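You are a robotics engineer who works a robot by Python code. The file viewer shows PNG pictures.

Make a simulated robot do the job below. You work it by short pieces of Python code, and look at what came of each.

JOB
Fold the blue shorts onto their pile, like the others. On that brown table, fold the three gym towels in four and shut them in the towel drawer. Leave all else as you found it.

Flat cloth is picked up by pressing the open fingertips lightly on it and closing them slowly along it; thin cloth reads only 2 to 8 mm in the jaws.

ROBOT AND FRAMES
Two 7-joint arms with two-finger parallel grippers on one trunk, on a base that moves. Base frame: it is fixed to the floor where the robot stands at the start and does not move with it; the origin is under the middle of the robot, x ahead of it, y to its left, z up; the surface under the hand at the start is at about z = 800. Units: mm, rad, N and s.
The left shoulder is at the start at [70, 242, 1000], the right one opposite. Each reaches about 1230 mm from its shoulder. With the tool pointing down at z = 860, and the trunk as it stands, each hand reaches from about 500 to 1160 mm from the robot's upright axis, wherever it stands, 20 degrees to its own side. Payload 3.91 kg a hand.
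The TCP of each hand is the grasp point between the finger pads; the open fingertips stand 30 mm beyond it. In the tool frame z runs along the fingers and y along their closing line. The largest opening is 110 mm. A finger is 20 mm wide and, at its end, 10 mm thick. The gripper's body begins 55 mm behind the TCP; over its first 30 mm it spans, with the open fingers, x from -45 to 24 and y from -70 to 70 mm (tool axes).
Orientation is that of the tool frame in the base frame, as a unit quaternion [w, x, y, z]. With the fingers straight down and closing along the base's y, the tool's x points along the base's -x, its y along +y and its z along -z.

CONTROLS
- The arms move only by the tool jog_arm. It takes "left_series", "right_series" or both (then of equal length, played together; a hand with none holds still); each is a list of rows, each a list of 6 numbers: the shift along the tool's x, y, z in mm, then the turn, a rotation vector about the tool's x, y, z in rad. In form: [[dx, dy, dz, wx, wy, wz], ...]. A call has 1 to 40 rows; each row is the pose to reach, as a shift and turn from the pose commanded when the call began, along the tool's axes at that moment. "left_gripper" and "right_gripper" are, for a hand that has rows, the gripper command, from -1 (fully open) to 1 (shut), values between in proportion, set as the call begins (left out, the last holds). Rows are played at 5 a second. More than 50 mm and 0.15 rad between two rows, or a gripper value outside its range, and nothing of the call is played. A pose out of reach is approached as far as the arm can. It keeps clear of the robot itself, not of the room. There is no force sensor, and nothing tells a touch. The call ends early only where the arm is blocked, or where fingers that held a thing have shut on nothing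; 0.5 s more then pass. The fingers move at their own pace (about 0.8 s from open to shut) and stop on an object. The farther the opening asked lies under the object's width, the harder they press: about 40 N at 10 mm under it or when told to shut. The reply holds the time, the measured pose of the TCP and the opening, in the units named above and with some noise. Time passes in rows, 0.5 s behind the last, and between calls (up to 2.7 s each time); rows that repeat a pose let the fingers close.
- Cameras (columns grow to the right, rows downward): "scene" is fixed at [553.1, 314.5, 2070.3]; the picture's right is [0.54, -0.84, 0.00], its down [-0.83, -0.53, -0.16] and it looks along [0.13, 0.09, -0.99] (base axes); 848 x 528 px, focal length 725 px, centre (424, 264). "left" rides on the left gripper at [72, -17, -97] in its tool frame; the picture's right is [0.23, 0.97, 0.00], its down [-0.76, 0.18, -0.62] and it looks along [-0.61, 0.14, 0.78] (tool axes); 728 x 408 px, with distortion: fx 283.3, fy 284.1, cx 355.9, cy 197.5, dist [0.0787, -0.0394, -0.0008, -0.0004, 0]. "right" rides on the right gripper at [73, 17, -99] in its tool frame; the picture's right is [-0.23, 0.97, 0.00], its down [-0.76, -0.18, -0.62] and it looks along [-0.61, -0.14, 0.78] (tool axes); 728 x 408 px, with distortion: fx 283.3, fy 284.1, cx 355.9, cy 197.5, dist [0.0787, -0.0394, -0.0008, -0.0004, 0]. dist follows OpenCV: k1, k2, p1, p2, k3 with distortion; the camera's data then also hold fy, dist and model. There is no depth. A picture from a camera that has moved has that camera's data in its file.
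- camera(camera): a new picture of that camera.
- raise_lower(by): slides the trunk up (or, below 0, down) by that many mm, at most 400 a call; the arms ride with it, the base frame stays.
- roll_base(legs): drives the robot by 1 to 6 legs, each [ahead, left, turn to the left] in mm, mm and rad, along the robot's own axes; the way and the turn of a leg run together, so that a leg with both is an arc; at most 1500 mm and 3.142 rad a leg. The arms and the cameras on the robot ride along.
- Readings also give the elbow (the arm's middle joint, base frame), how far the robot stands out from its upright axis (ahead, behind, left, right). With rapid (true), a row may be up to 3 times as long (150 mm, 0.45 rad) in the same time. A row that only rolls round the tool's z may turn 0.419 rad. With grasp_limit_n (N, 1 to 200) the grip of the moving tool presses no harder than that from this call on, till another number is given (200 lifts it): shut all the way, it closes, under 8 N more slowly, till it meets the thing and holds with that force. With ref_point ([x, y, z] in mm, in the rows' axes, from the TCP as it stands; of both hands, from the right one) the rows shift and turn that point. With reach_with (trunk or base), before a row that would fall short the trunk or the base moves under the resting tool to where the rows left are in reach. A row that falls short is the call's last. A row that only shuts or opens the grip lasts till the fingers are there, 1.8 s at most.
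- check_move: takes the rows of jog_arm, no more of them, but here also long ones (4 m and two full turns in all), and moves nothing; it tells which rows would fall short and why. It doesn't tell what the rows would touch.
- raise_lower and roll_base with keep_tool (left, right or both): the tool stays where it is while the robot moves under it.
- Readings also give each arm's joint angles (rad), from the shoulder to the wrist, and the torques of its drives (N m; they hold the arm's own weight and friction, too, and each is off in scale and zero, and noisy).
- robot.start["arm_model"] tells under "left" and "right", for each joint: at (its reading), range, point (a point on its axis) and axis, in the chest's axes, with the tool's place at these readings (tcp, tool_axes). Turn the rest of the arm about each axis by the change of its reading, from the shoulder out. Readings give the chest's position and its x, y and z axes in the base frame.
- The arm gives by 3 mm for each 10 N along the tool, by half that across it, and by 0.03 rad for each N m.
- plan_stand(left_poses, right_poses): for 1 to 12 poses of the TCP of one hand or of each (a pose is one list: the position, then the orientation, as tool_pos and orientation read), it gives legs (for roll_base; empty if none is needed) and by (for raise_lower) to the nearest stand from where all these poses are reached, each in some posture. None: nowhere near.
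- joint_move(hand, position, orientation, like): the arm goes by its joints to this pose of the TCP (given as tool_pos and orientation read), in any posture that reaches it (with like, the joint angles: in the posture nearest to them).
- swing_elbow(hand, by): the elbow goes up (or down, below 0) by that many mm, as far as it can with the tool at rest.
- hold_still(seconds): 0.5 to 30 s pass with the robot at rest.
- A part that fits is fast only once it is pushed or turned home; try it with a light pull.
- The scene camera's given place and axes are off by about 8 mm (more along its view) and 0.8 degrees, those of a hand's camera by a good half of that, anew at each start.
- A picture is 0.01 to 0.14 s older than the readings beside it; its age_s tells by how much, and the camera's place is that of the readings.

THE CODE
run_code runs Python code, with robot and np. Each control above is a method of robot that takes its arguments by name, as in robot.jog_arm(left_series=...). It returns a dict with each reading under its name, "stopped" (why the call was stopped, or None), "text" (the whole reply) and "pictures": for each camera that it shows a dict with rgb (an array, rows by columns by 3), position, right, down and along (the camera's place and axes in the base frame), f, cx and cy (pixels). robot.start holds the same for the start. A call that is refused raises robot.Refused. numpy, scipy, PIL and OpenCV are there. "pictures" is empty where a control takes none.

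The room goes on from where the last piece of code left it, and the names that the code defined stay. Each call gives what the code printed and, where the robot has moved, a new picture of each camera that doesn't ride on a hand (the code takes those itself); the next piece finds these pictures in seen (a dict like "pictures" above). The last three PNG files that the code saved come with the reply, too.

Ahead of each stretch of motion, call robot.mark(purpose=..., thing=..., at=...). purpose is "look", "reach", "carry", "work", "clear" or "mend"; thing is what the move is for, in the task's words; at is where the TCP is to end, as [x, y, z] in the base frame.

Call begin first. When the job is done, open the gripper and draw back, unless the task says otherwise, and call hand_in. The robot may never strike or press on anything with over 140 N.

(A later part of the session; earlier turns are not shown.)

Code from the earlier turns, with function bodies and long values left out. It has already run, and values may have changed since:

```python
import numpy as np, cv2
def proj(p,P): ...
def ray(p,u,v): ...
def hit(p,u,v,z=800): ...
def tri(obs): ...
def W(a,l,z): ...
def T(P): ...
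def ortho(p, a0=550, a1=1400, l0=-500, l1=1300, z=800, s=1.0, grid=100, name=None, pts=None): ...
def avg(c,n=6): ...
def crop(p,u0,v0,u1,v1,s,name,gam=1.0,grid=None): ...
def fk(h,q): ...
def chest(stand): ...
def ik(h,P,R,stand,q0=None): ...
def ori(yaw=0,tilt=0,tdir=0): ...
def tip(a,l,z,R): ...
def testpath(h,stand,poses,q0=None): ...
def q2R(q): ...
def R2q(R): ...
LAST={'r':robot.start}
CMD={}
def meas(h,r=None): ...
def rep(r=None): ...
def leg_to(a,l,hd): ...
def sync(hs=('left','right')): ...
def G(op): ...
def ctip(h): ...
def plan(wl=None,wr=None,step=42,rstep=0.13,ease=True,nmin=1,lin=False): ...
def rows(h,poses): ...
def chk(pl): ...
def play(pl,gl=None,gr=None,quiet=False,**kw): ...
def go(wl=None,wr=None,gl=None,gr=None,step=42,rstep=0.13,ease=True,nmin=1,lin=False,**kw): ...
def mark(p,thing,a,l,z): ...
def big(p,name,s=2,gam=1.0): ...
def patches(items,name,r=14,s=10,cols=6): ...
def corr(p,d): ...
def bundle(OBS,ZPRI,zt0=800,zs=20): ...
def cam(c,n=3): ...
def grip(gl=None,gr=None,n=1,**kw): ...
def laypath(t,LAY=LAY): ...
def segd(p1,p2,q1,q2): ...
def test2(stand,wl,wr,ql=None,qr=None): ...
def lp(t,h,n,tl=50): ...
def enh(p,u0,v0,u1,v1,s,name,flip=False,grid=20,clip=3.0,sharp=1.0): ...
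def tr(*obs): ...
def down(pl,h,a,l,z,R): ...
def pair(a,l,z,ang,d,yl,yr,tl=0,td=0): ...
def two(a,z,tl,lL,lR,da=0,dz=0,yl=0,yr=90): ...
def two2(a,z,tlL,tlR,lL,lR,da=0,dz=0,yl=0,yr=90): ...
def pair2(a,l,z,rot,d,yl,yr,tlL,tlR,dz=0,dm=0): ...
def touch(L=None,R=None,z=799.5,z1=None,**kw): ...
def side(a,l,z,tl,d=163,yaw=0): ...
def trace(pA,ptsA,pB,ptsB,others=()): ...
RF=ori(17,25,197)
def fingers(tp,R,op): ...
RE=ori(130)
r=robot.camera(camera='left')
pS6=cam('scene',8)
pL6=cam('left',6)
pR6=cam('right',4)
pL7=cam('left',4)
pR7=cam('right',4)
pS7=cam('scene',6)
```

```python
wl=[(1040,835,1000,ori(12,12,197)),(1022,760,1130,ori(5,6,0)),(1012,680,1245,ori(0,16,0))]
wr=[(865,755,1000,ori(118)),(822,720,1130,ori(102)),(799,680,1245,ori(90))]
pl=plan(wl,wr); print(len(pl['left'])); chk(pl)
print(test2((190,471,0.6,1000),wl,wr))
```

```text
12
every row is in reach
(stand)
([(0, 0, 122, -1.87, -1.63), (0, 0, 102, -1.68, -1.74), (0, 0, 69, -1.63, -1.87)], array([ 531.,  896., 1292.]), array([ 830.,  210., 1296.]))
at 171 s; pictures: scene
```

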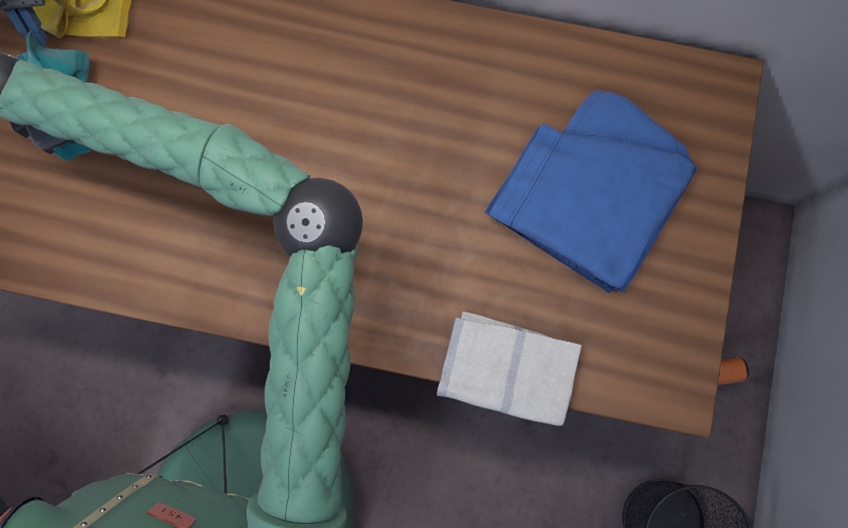

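```python
for tl in (0,6,10):
  for lf in (680,640):
    wl=[(1040,835,1000,ori(12,14,197)),(1022,760,1130,ori(5,4,197)),(1012,lf,1245,ori(0,tl,0))]
    wr=[(865,755,1000,ori(118)),(822,720,1130,ori(102)),(799,lf,1245,ori(90))]
    pl=plan(wl,wr); r=robot.check_move(**{h+'_series':rows(h,p[:40]) for h,p in pl.items()}); print(tl,lf,r['text'][:200])
    print(test2((190,471,0.6,1000),wl,wr))
```

```text
0 680 every row is in reach
([(0, 0, 119, -1.9, -1.63), (0, 0, 101, -1.85, -1.74), (0, 0, 62, -1.92, -1.87)], array([ 567.,  813., 1278.]), array([ 830.,  210., 1296.]))
0 640 every row is in reach
([(0, 0, 119, -1.9, -1.63), (0, 0, 101, -1.85, -1.74), (0, 0, 68, -1.92, -1.89)], array([ 572.,  788., 1279.]), array([ 827.,  174., 1285.]))
6 680 every row is in reach
([(0, 0, 119, -1.9, -1.63), (0, 0, 101, -1.85, -1.74), (0, 0, 68, -1.8, -1.87)], array([ 552.,  848., 1287.]), array([ 830.,  210., 1296.]))
6 640 every row is in reach
([(0, 0, 119, -1.9, -1.63), (0, 0, 101, -1.85, -1.74), (0, 0, 75, -1.8, -1.89)], array([ 558.,  824., 1288.]), array([ 827.,  174., 1285.]))
10 680 every row is in reach
([(0, 0, 119, -1.9, -1.63), (0, 0, 101, -1.85, -1.74), (0, 0, 70, -1.73, -1.87)], array([ 543.,  868., 1290.]), array([ 830.,  210., 1296.]))
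10 640 every row is in reach
([(0, 0, 119, -1.9, -1.63), (0, 0, 101, -1.85, -1.74), (0, 0, 76, -1.73, -1.89)], array([ 549.,  845., 1292.]), array([ 827.,  174., 1285.]))
at 171 s; pictures: scene
```

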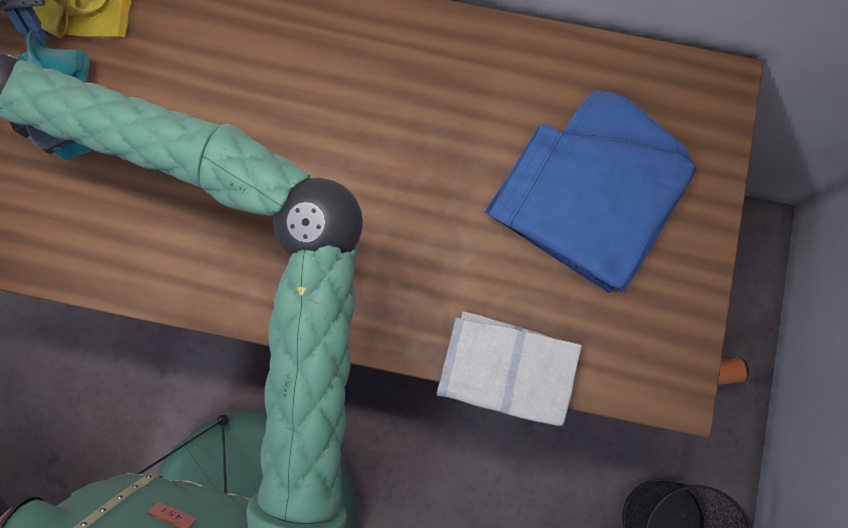

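```python
wl=[(1040,835,1000,ori(12,14,197)),(1022,765,1140,ori(6,6,240))]
wr=[(865,755,1000,ori(118)),(820,715,1140,ori(103,6,100))]
mark('carry','teal towel',1022,765,1140)
go(wl,wr)
pL8=cam('left',4); big(pL8,'L.png'); pR8=cam('right',4); big(pR8,'R.png'); pS8=cam('scene',4); enh(pS8,0,0,260,260,4,'S.png')
```

```text
t=173.8 stopped=None
 left: tip [1021.6  764.3 1140.8] open 4.9 q [ 2.07  0.73 -1.65  1.38  2.   -1.87  0.82] elb [ 632. 1050. 1203.] err [-0.3 -0.8  0.8]
 right: tip [ 819.2  714.1 1139.4] open 3.1 q [ 2.08  0.13 -1.48  1.53  2.09 -1.63 -0.32] elb [ 733.  202. 1269.] err [-0.8 -0.8 -0.6]
 base [190. 471.] hd 0.6 chestz 1000.1
at 178 s; pictures: scene, L.png, R.png, S.png
```

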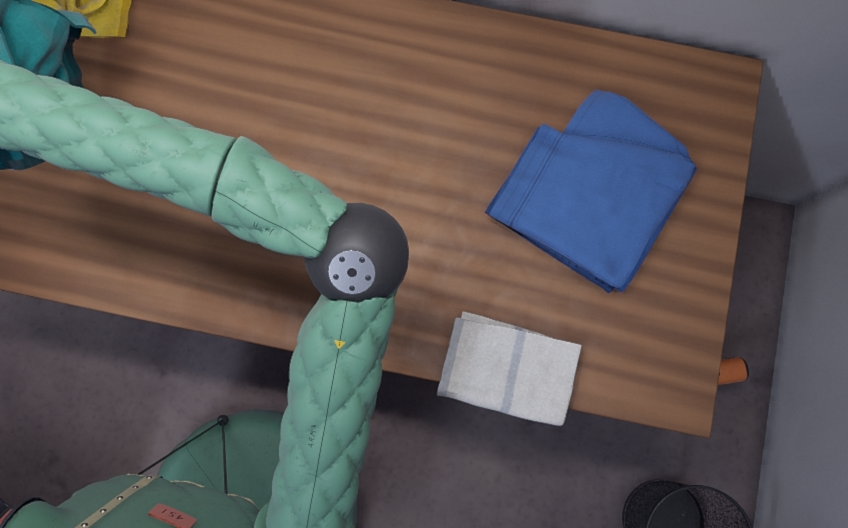

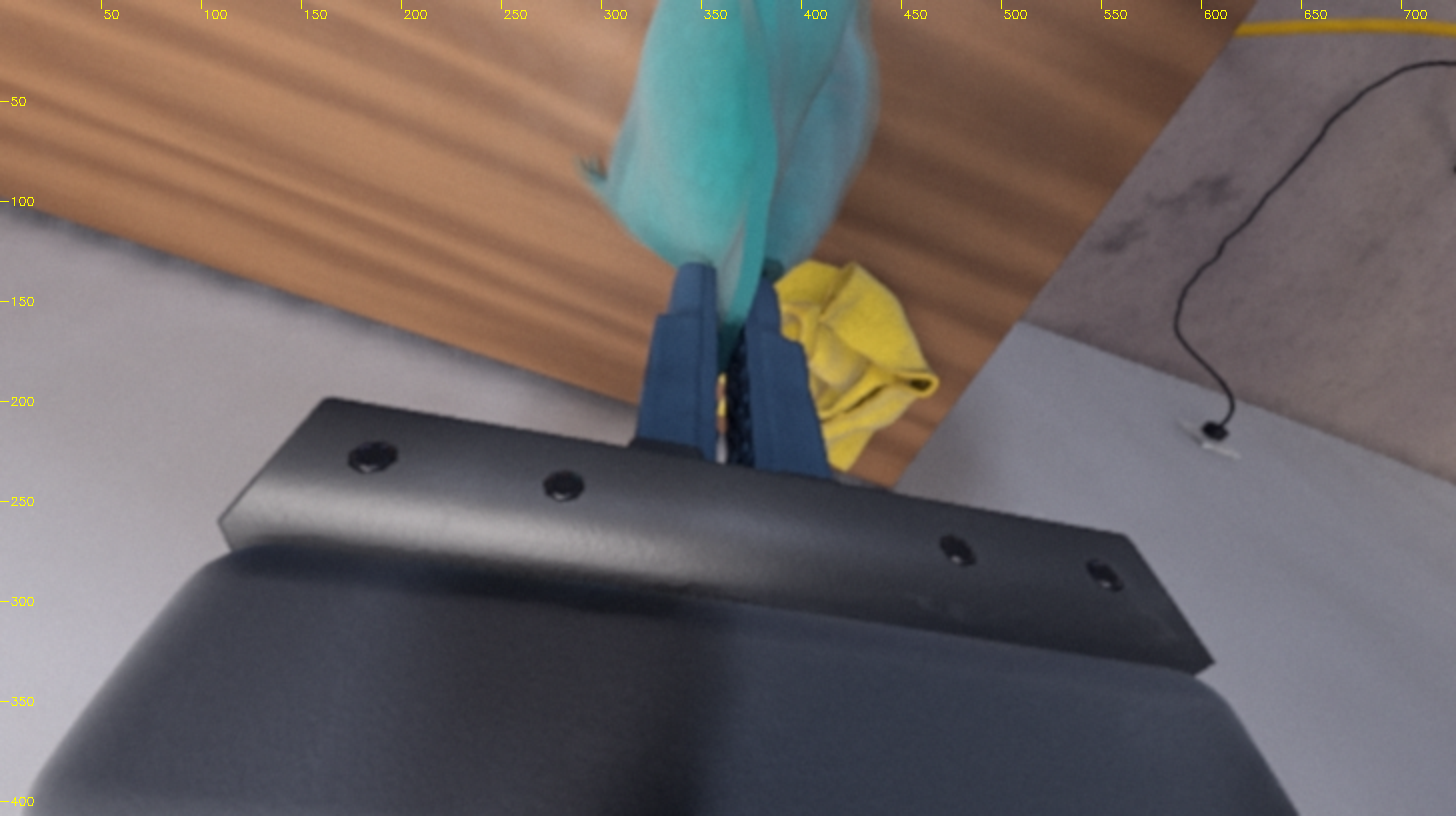

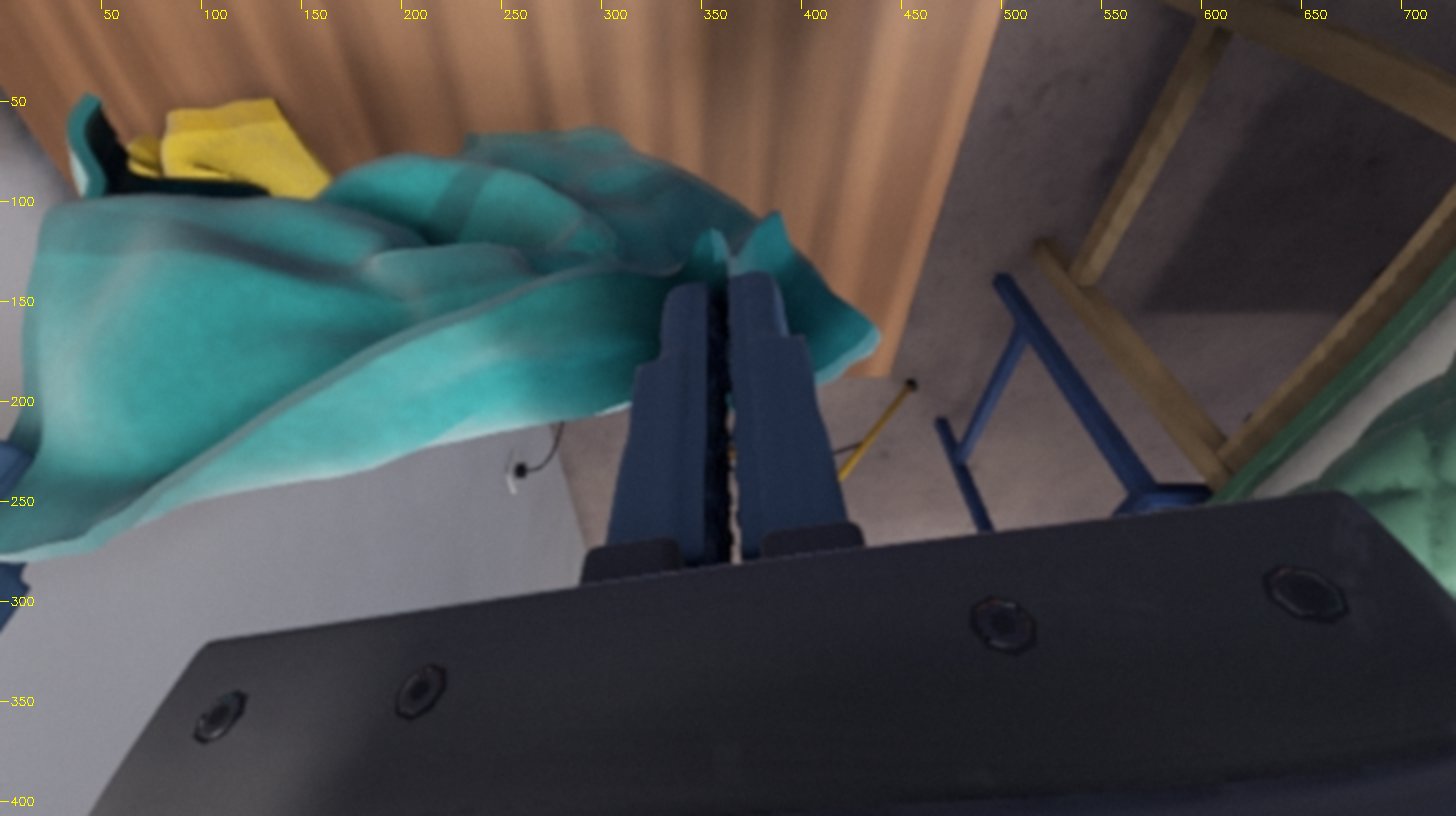

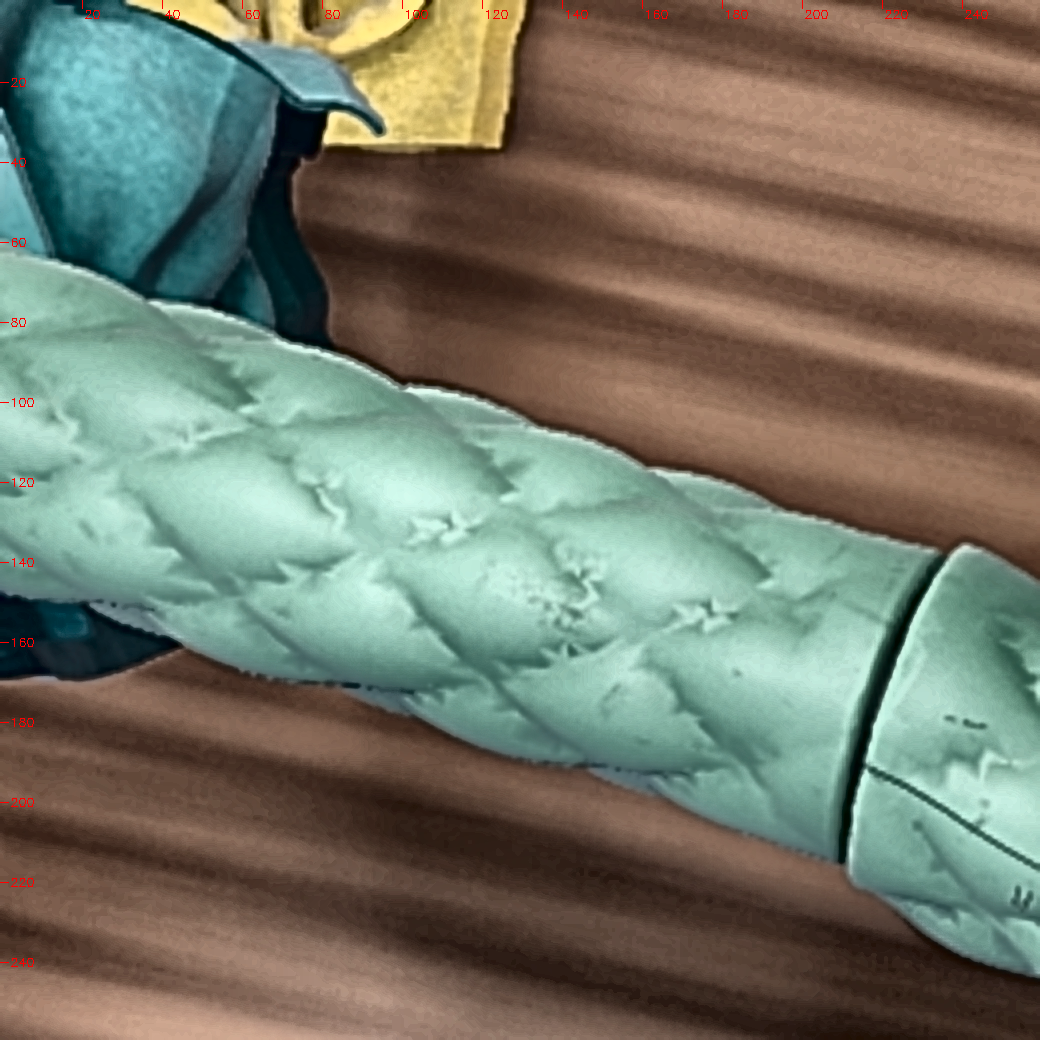

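```python
pL8=cam('left',4); enh(pL8,240,0,500,240,5,'L.png'); pR8=cam('right',4); enh(pR8,0,20,460,320,3,'R.png'); pS8=cam('scene',4); enh(pS8,0,0,200,200,5,'S.png')
```

```text
at 178 s; pictures: L.png, R.png, S.png
```

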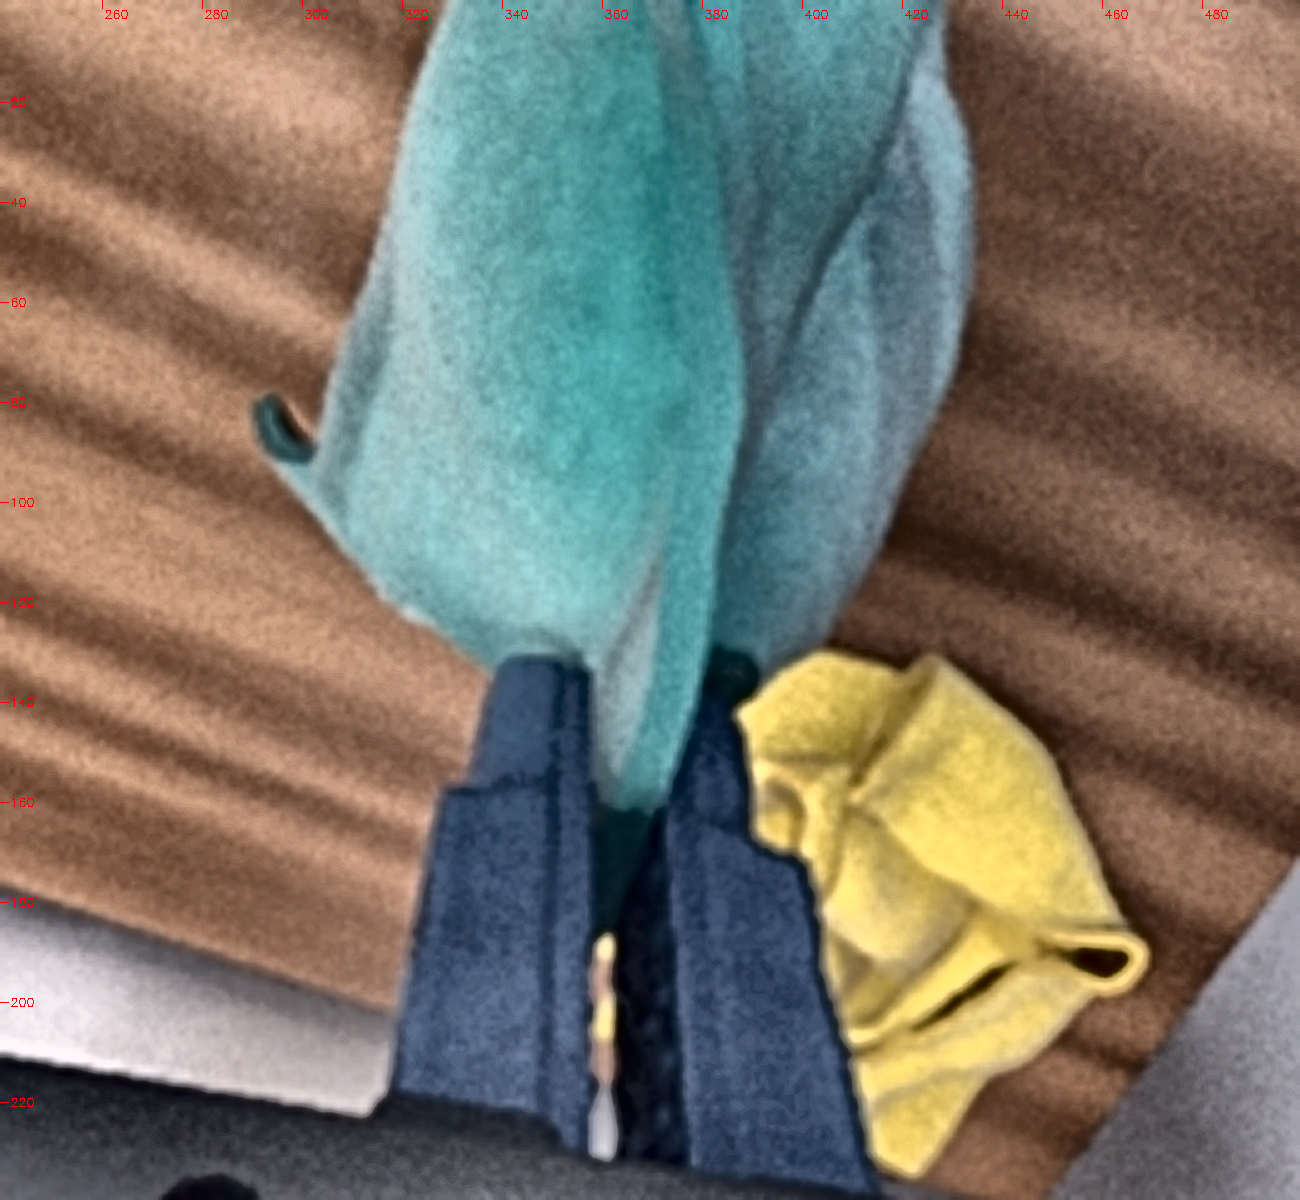

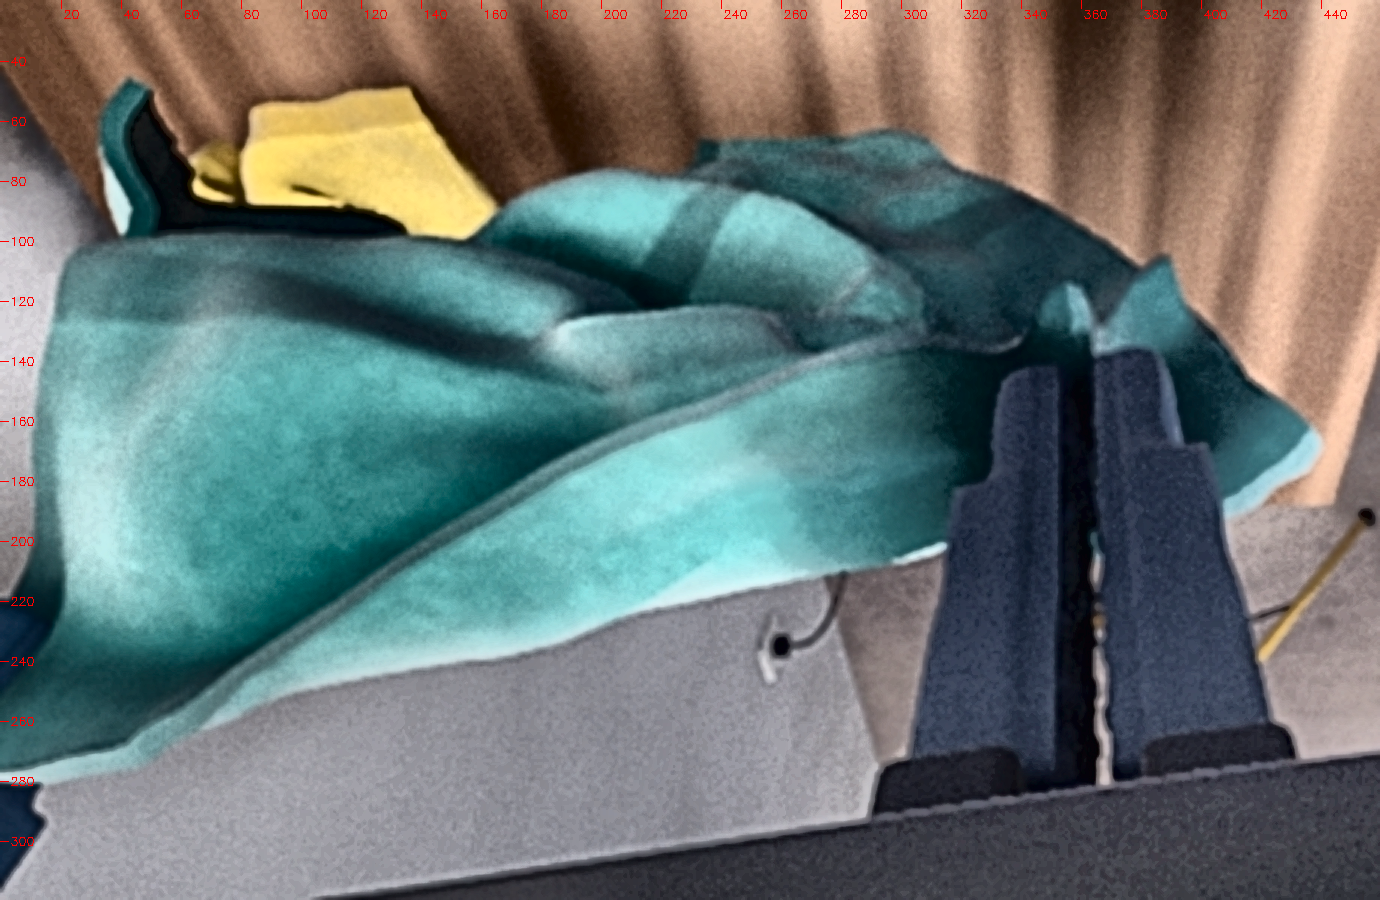

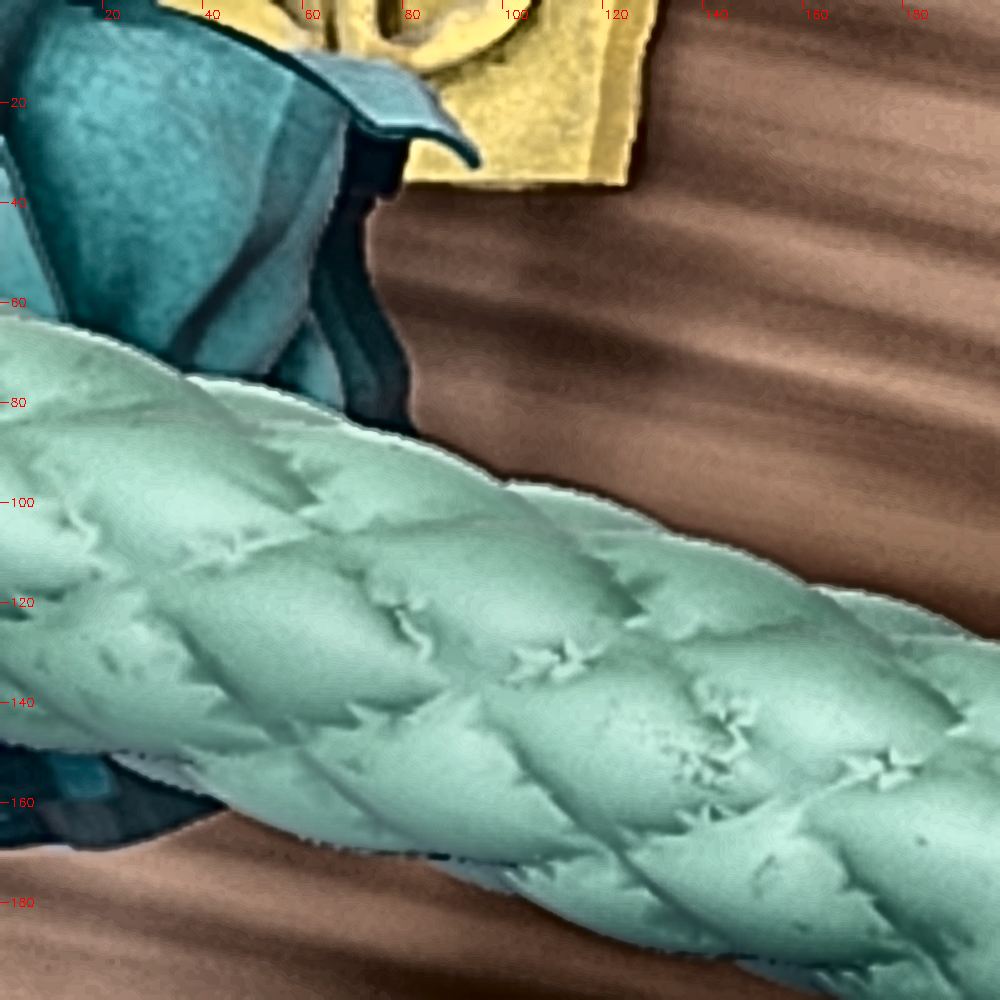

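```python
print(tr((pR8,45,50),(pS8,94,32),(pL8,293,80)))
wl=[(1015,715,1030,ori(4,8,90)),(1008,640,905,ori(2,20,90)),(1004,575,838,ori(0,31,90)),(1003,550,816,ori(0,35,90))]
wr=[(812,680,1030,ori(99,12,90)),(806,620,905,ori(95,20,90)),(803,562,838,ori(92,24,90)),(803,540,818,ori(92,25,90))]
pl=plan(wl,wr); print(len(pl['left'])); chk(pl)
print(test2((190,471,0.6,1000),wl,wr))
```

```text
[1031.6  700.8 1032.3] [[1.4, -3.2], [-1.5, -0.6], [-0.7, 1.2]]
[1031.64231384  700.83908623 1032.26989746]
11
every row is in reach
([(0, 0, 133, -1.71, -1.52), (0, 0, 135, -1.66, -1.29), (0, 0, 125, -1.75, -1.16), (12, 0, 118, -1.98, -1.13)], array([ 647.,  795., 1013.]), array([ 789.,  -53., 1019.]))
at 178 s; pictures: scene
```

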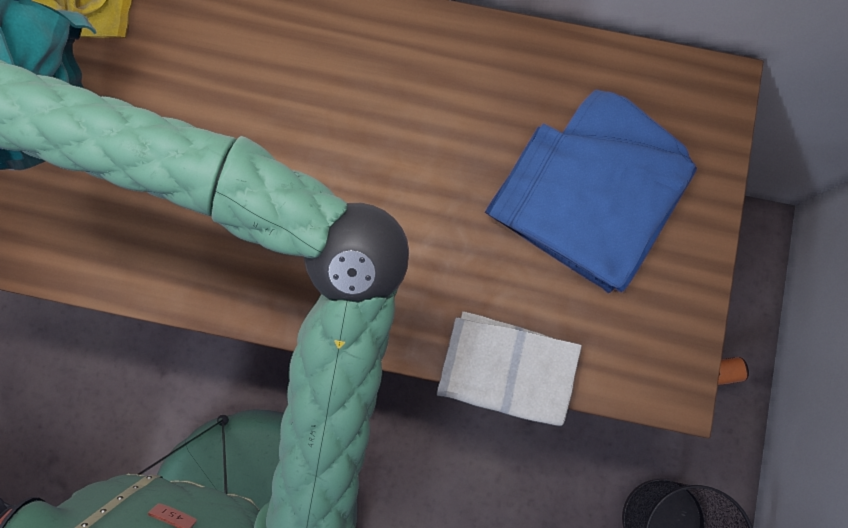

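```python
mark('mend','teal towel',1003,520,817)
wl=[(1015,705,1030,ori(4,8,90)),(1008,620,905,ori(2,20,90)),(1004,548,838,ori(0,30,90)),(1003,520,817,ori(0,32,90))]
wr=[(812,670,1030,ori(99,12,90)),(806,600,905,ori(95,20,90)),(803,535,838,ori(92,24,90)),(803,510,818,ori(92,25,90))]
pl=plan(wl,wr); r=chk(pl)
if 'every row' in r['text']:
    play(pl)
    pL9=cam('left',4); big(pL9,'L.png'); pR9=cam('right',4); big(pR9,'R.png'); pS9=cam('scene',4); enh(pS9,0,0,360,280,4,'S.png')
```

```text
every row is in reach
t=181.0 stopped=None
 left: tip [1003.7  518.9  817. ] open 4.7 q [ 1.9   0.26 -2.    1.54  1.68 -1.76  1.16] elb [ 765.  824. 1158.] err [ 0.8 -1.1  0.1]
 right: tip [803.6 509.  817.4] open 3.1 q [ 1.72  0.67 -1.69  2.14  1.7  -1.05 -0.15] elb [ 708.  -74. 1064.] err [ 0.6 -1.  -0.6]
 base [190. 471.] hd 0.6 chestz 1000.6
at 181 s; pictures: scene, L.png, R.png, S.png
```

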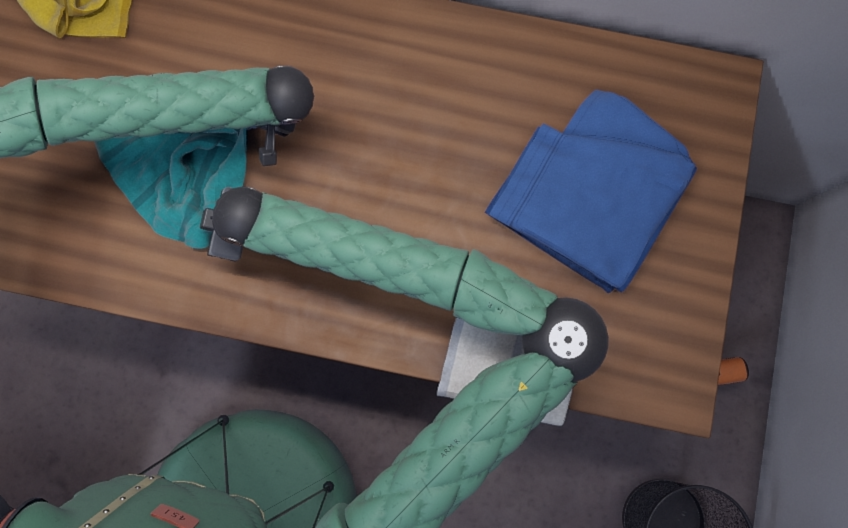

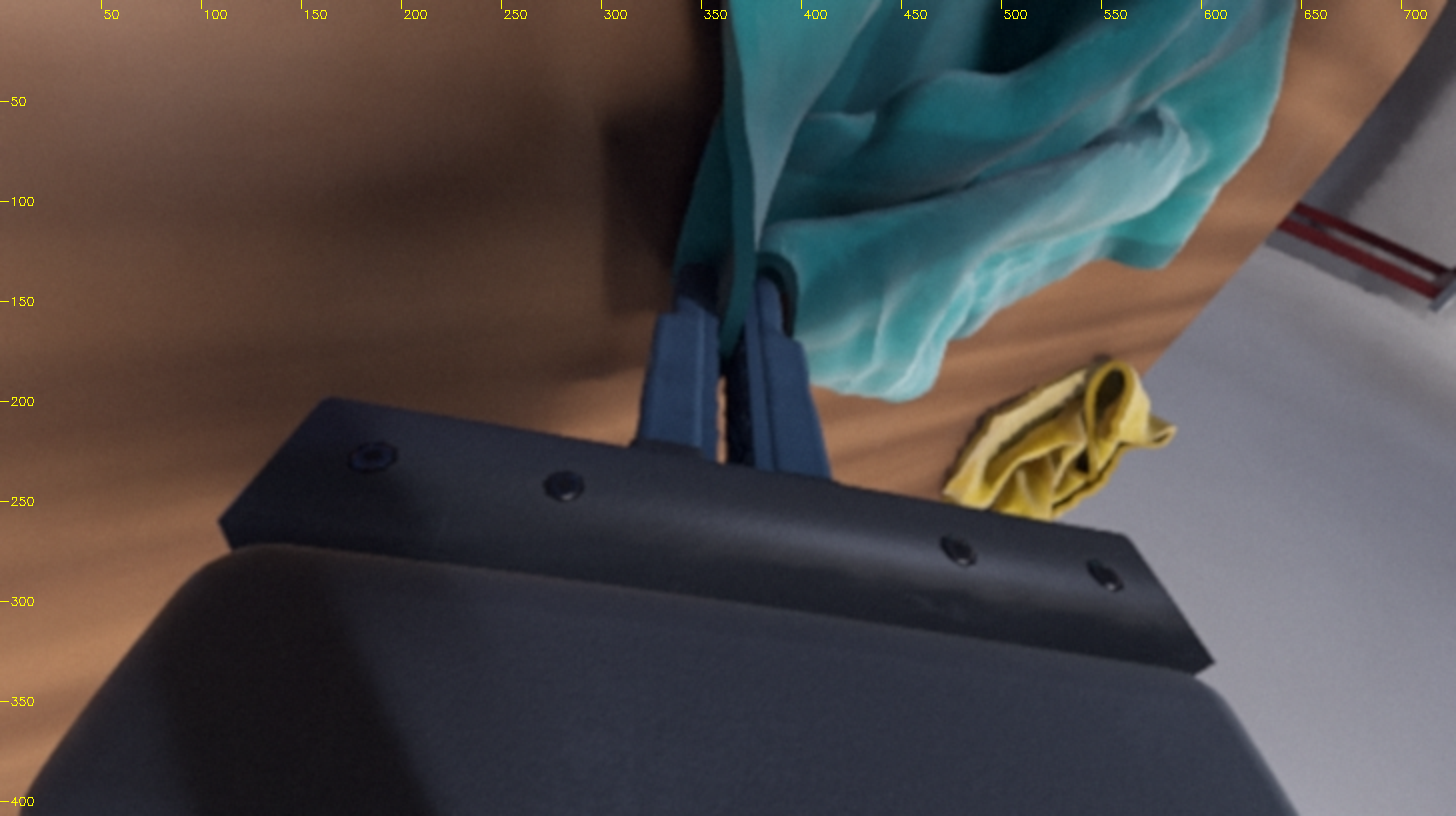

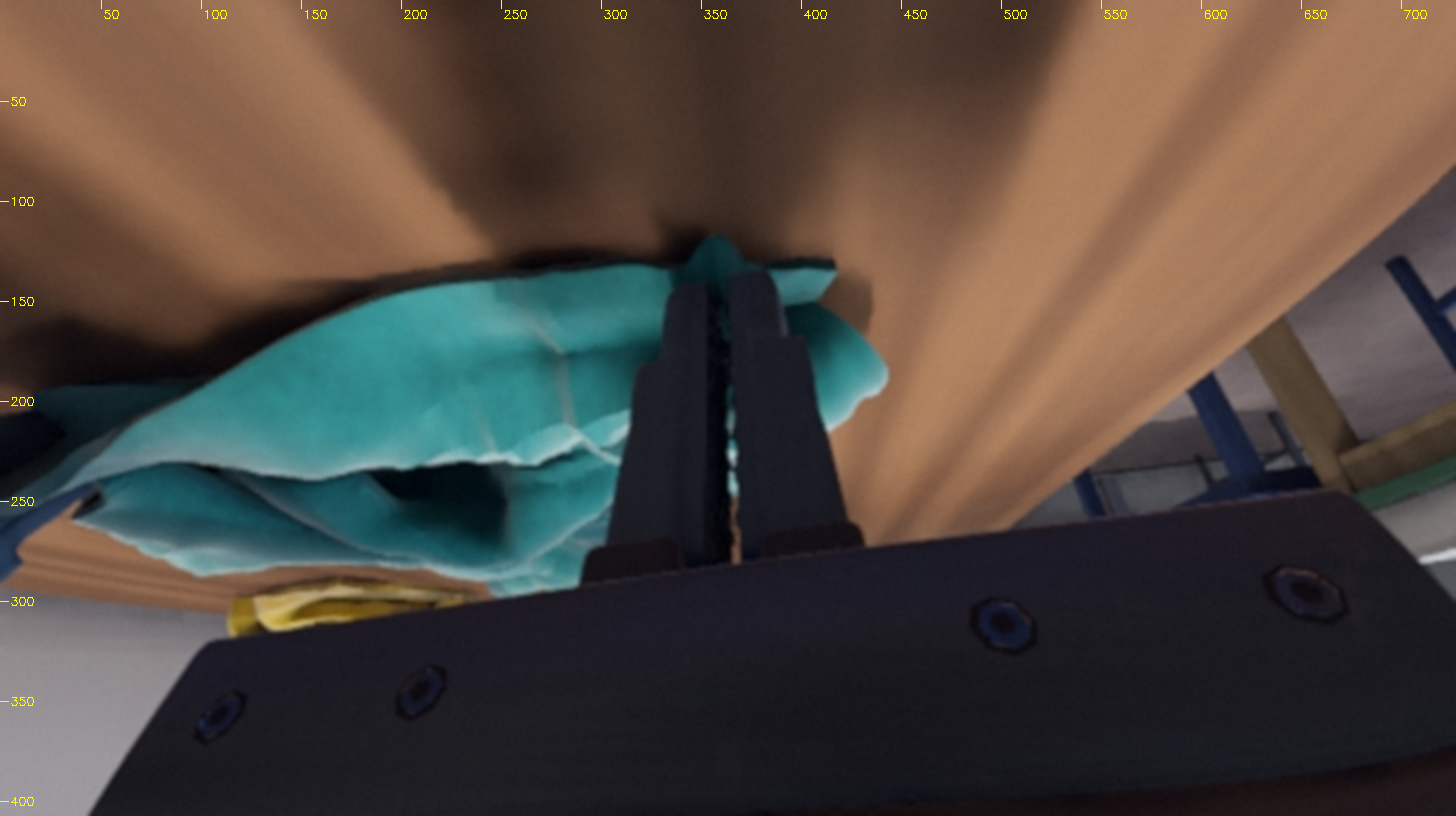

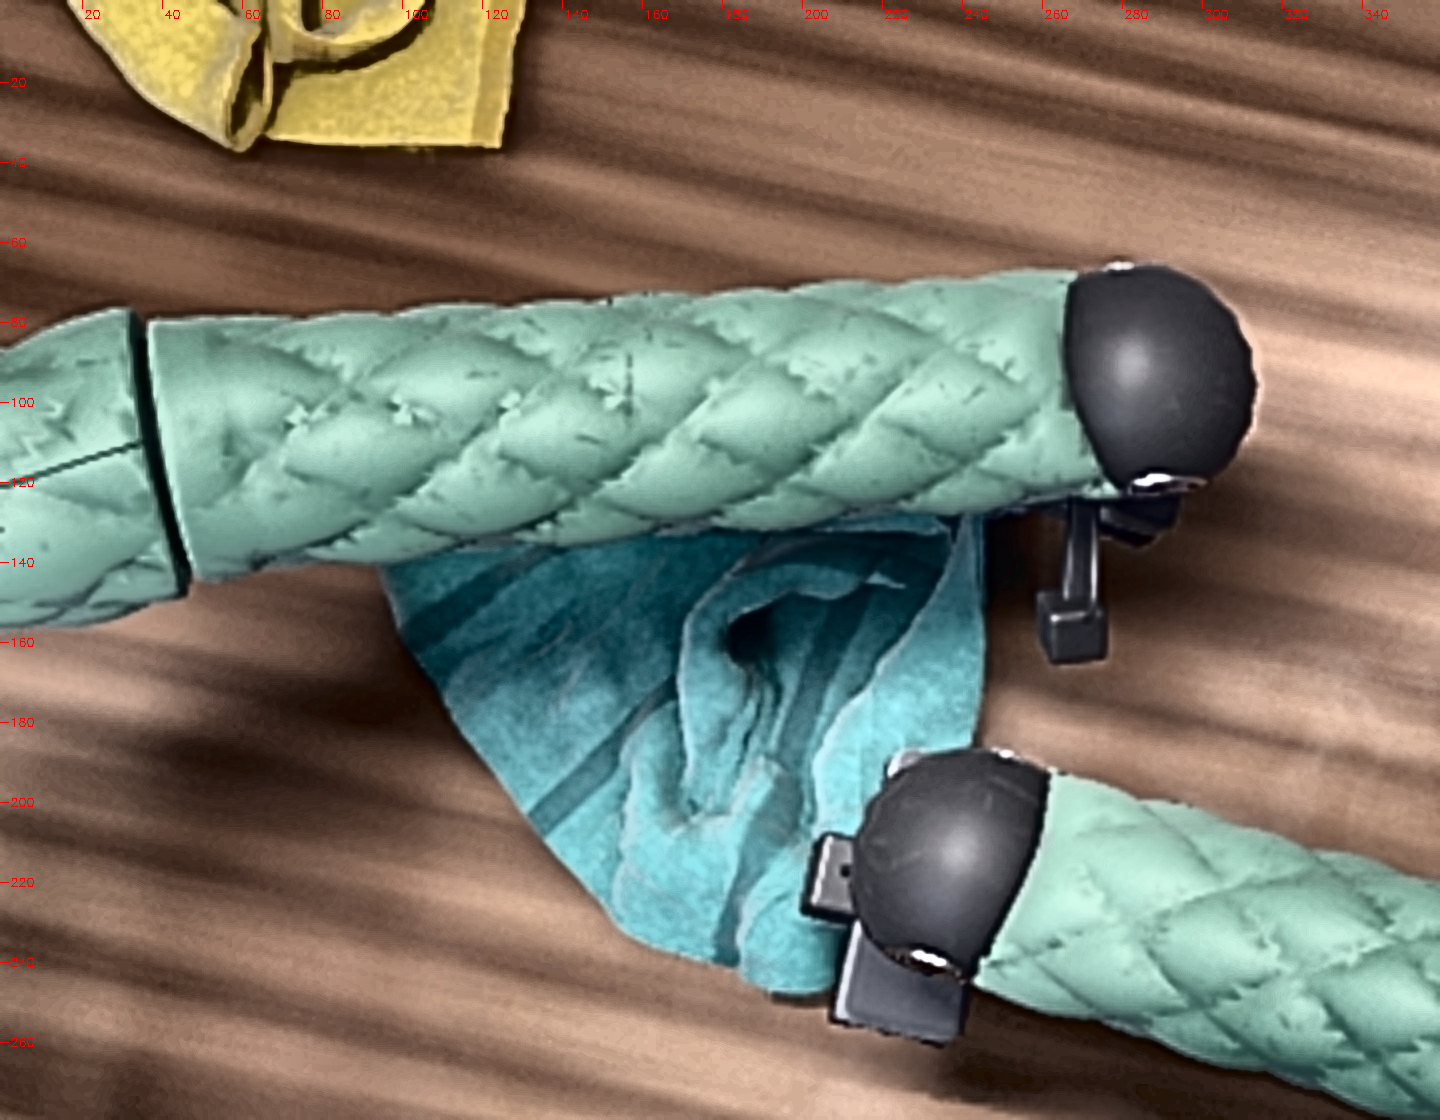

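```python
pL9=cam('left',8); enh(pL9,310,80,440,220,8,'L.png',grid=10); enh(pR9,0,150,160,320,6,'R.png',grid=10)
```

```text
at 181 s; pictures: L.png, R.png
```

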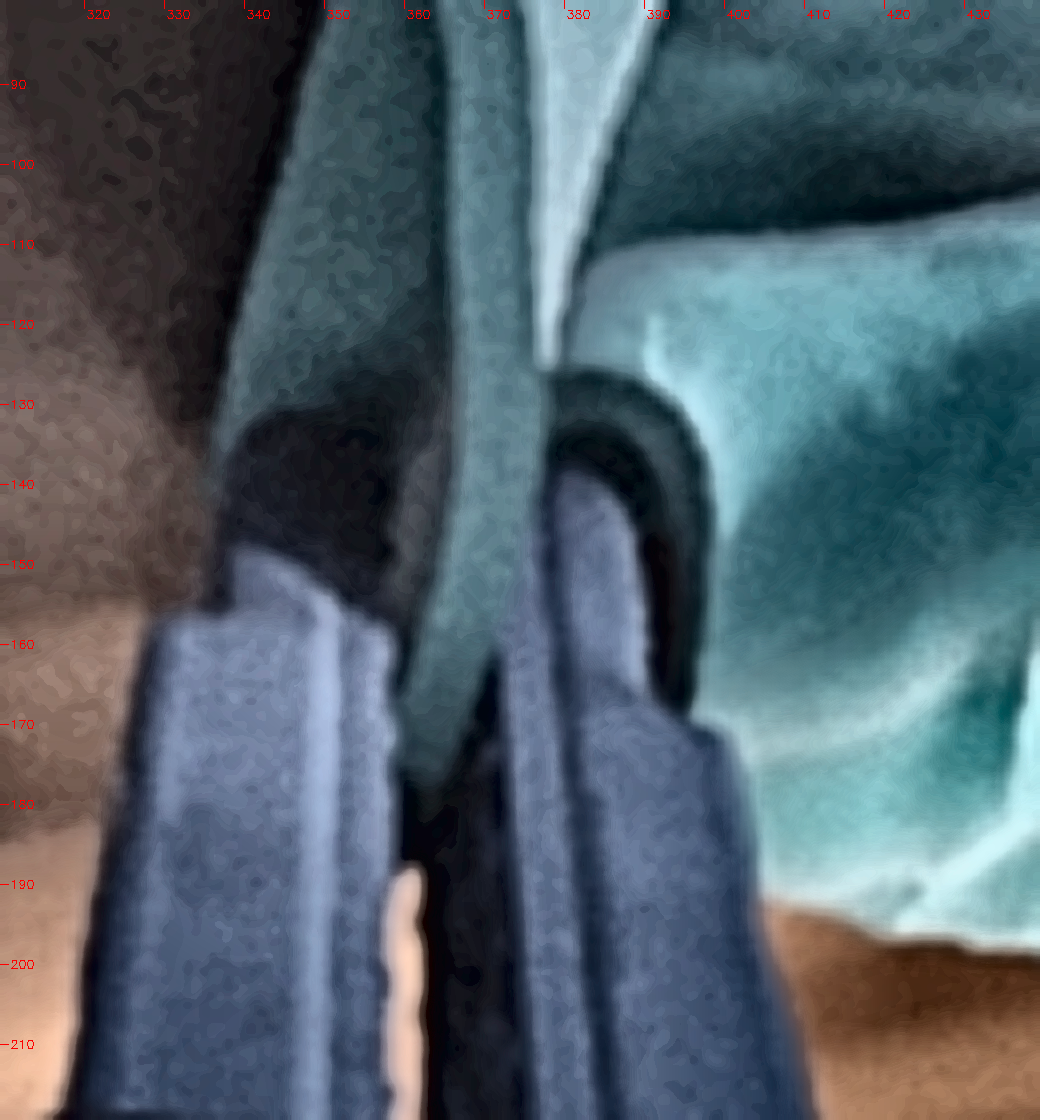

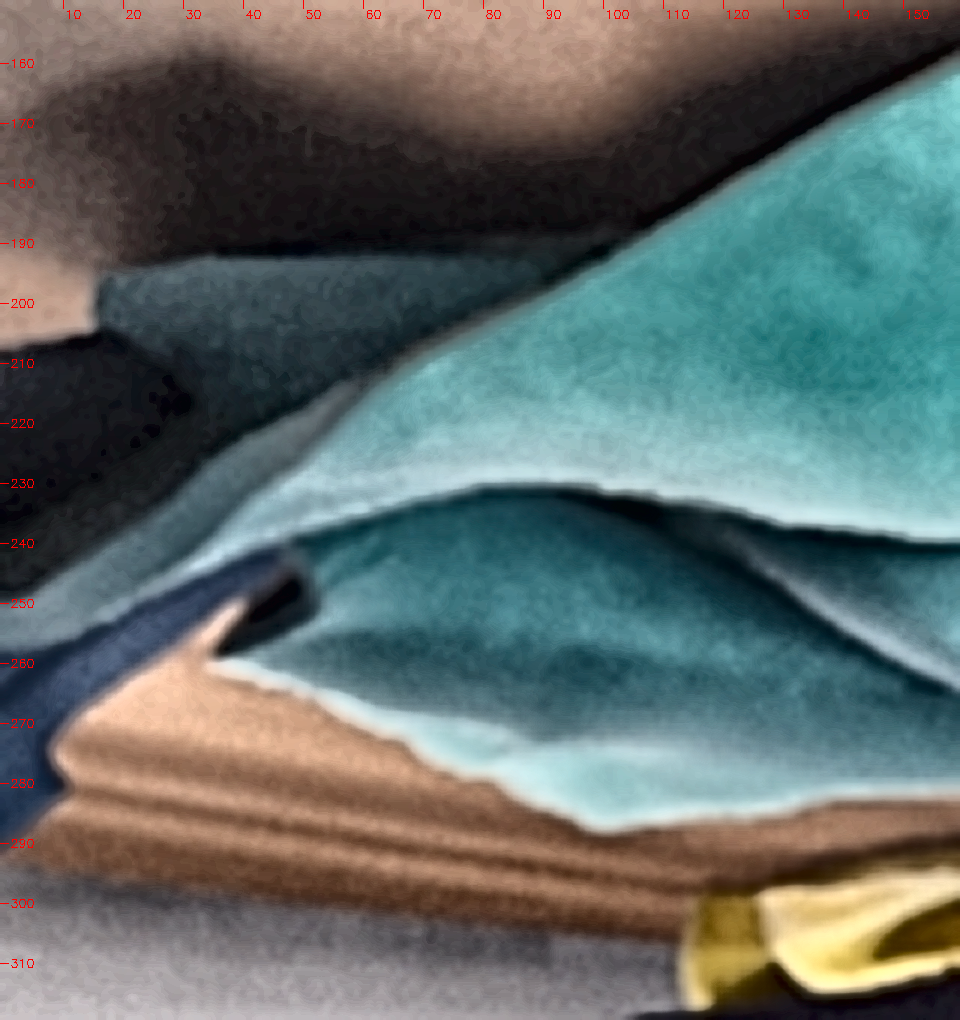

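```python
mark('mend','teal towel',1003,520,817)
Pc,Rc=CMD['left']; Pn=Pc+Rc@np.array([0,3,-3.0])
play({'left':[(Pn,Rc)]},gl=16)
pL10=cam('left',6); enh(pL10,300,70,450,220,7,'L.png',grid=10); pR10=cam('right',6); enh(pR10,0,150,160,320,6,'R.png',grid=10)
```

```text
t=181.7 stopped=None
 left: tip [1003.3  519.8  820.7] open 15.9 q [ 1.9   0.26 -2.    1.54  1.69 -1.77  1.16] elb [ 764.  826. 1159.] err [ 0.4 -1.2 -0.5]
 right: tip [803.4 509.  817.5] open 3.1 q [ 1.72  0.67 -1.69  2.14  1.7  -1.05 -0.15] elb [ 708.  -74. 1065.] err [ 0.4 -1.  -0.5]
 base [190. 471.] hd 0.6 chestz 1000.5
at 182 s; pictures: scene, L.png, R.png
```

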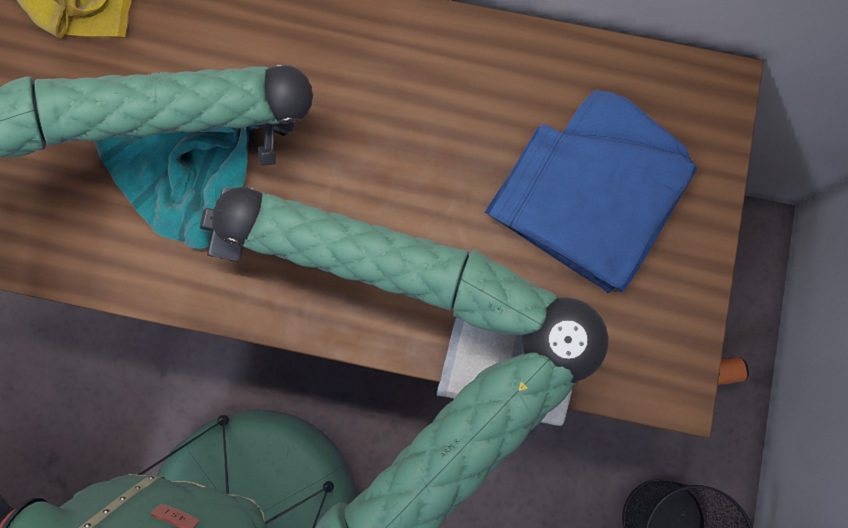

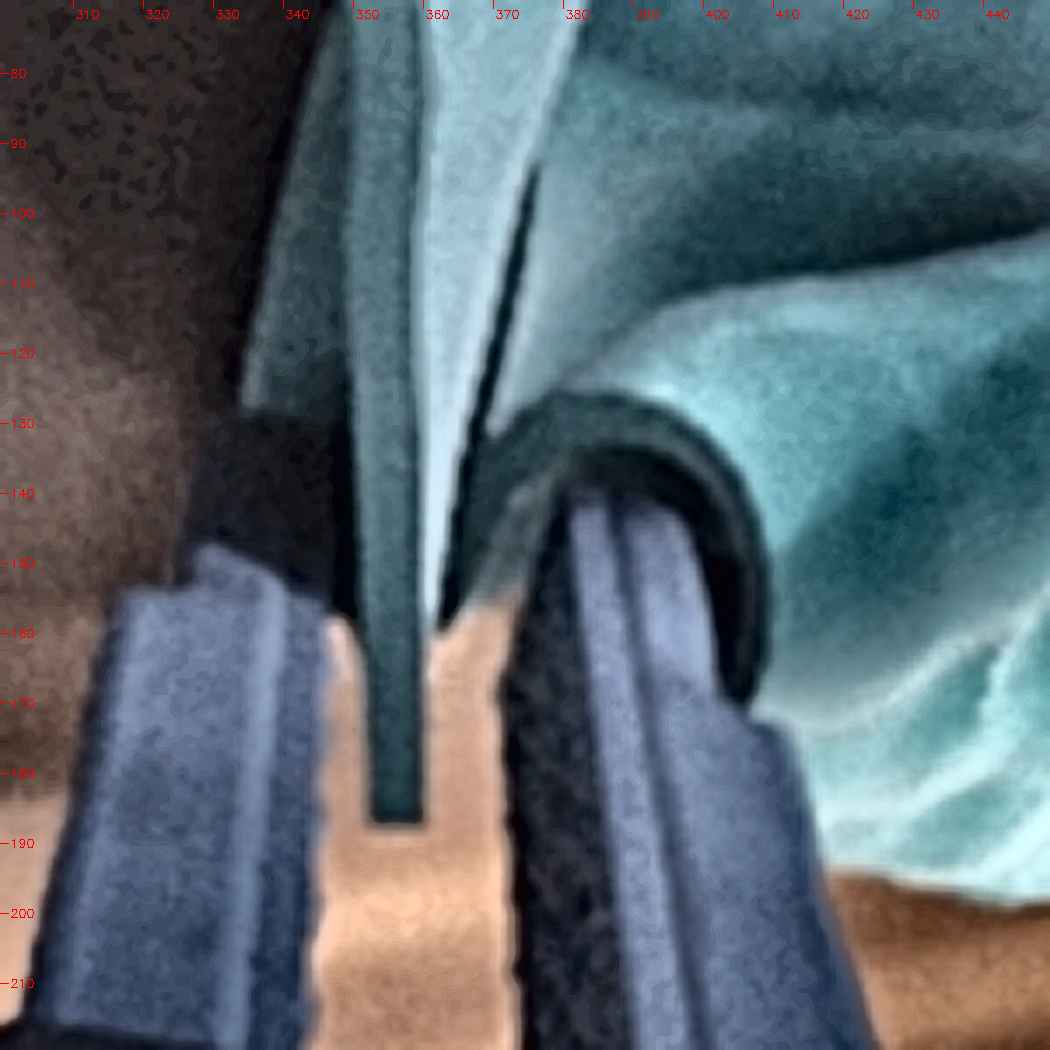

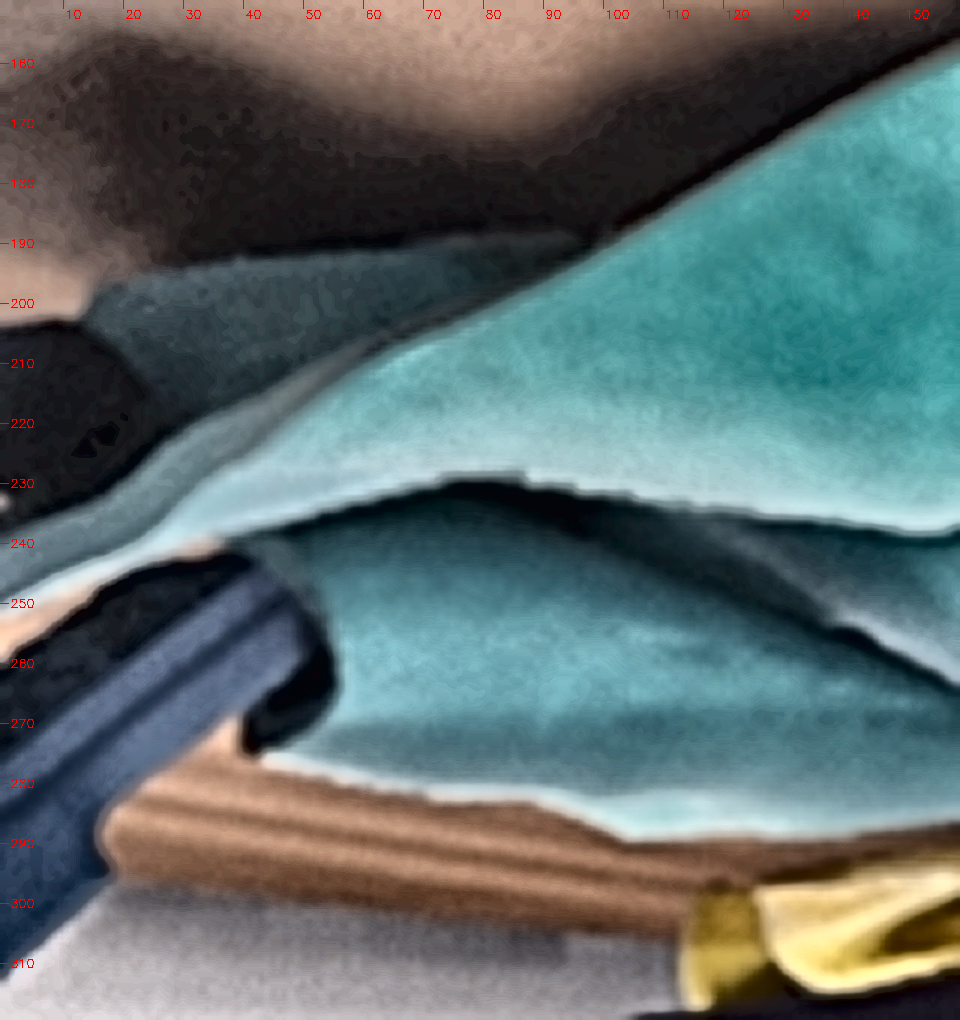

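```python
Pc,Rc=CMD['left']; Pn=Pc+Rc@np.array([0,0,-6.0])
play({'left':[(Pn,Rc)]})
pL11=cam('left',6); enh(pL11,300,70,450,220,7,'L.png',grid=10); pR11=cam('right',6); enh(pR11,0,150,160,320,6,'R.png',grid=10)
```

```text
t=182.2 stopped=None
 left: tip [1003.8  516.5  826.4] open 15.9 q [ 1.91  0.26 -2.    1.54  1.69 -1.77  1.16] elb [ 764.  824. 1162.] err [ 0.9 -1.3  0.1]
 right: tip [803.3 508.8 817.6] open 3.1 q [ 1.72  0.67 -1.69  2.14  1.7  -1.05 -0.15] elb [ 707.  -75. 1065.] err [ 0.3 -1.2 -0.4]
 base [190. 471.] hd 0.6 chestz 1000.6
at 182 s; pictures: scene, L.png, R.png
```

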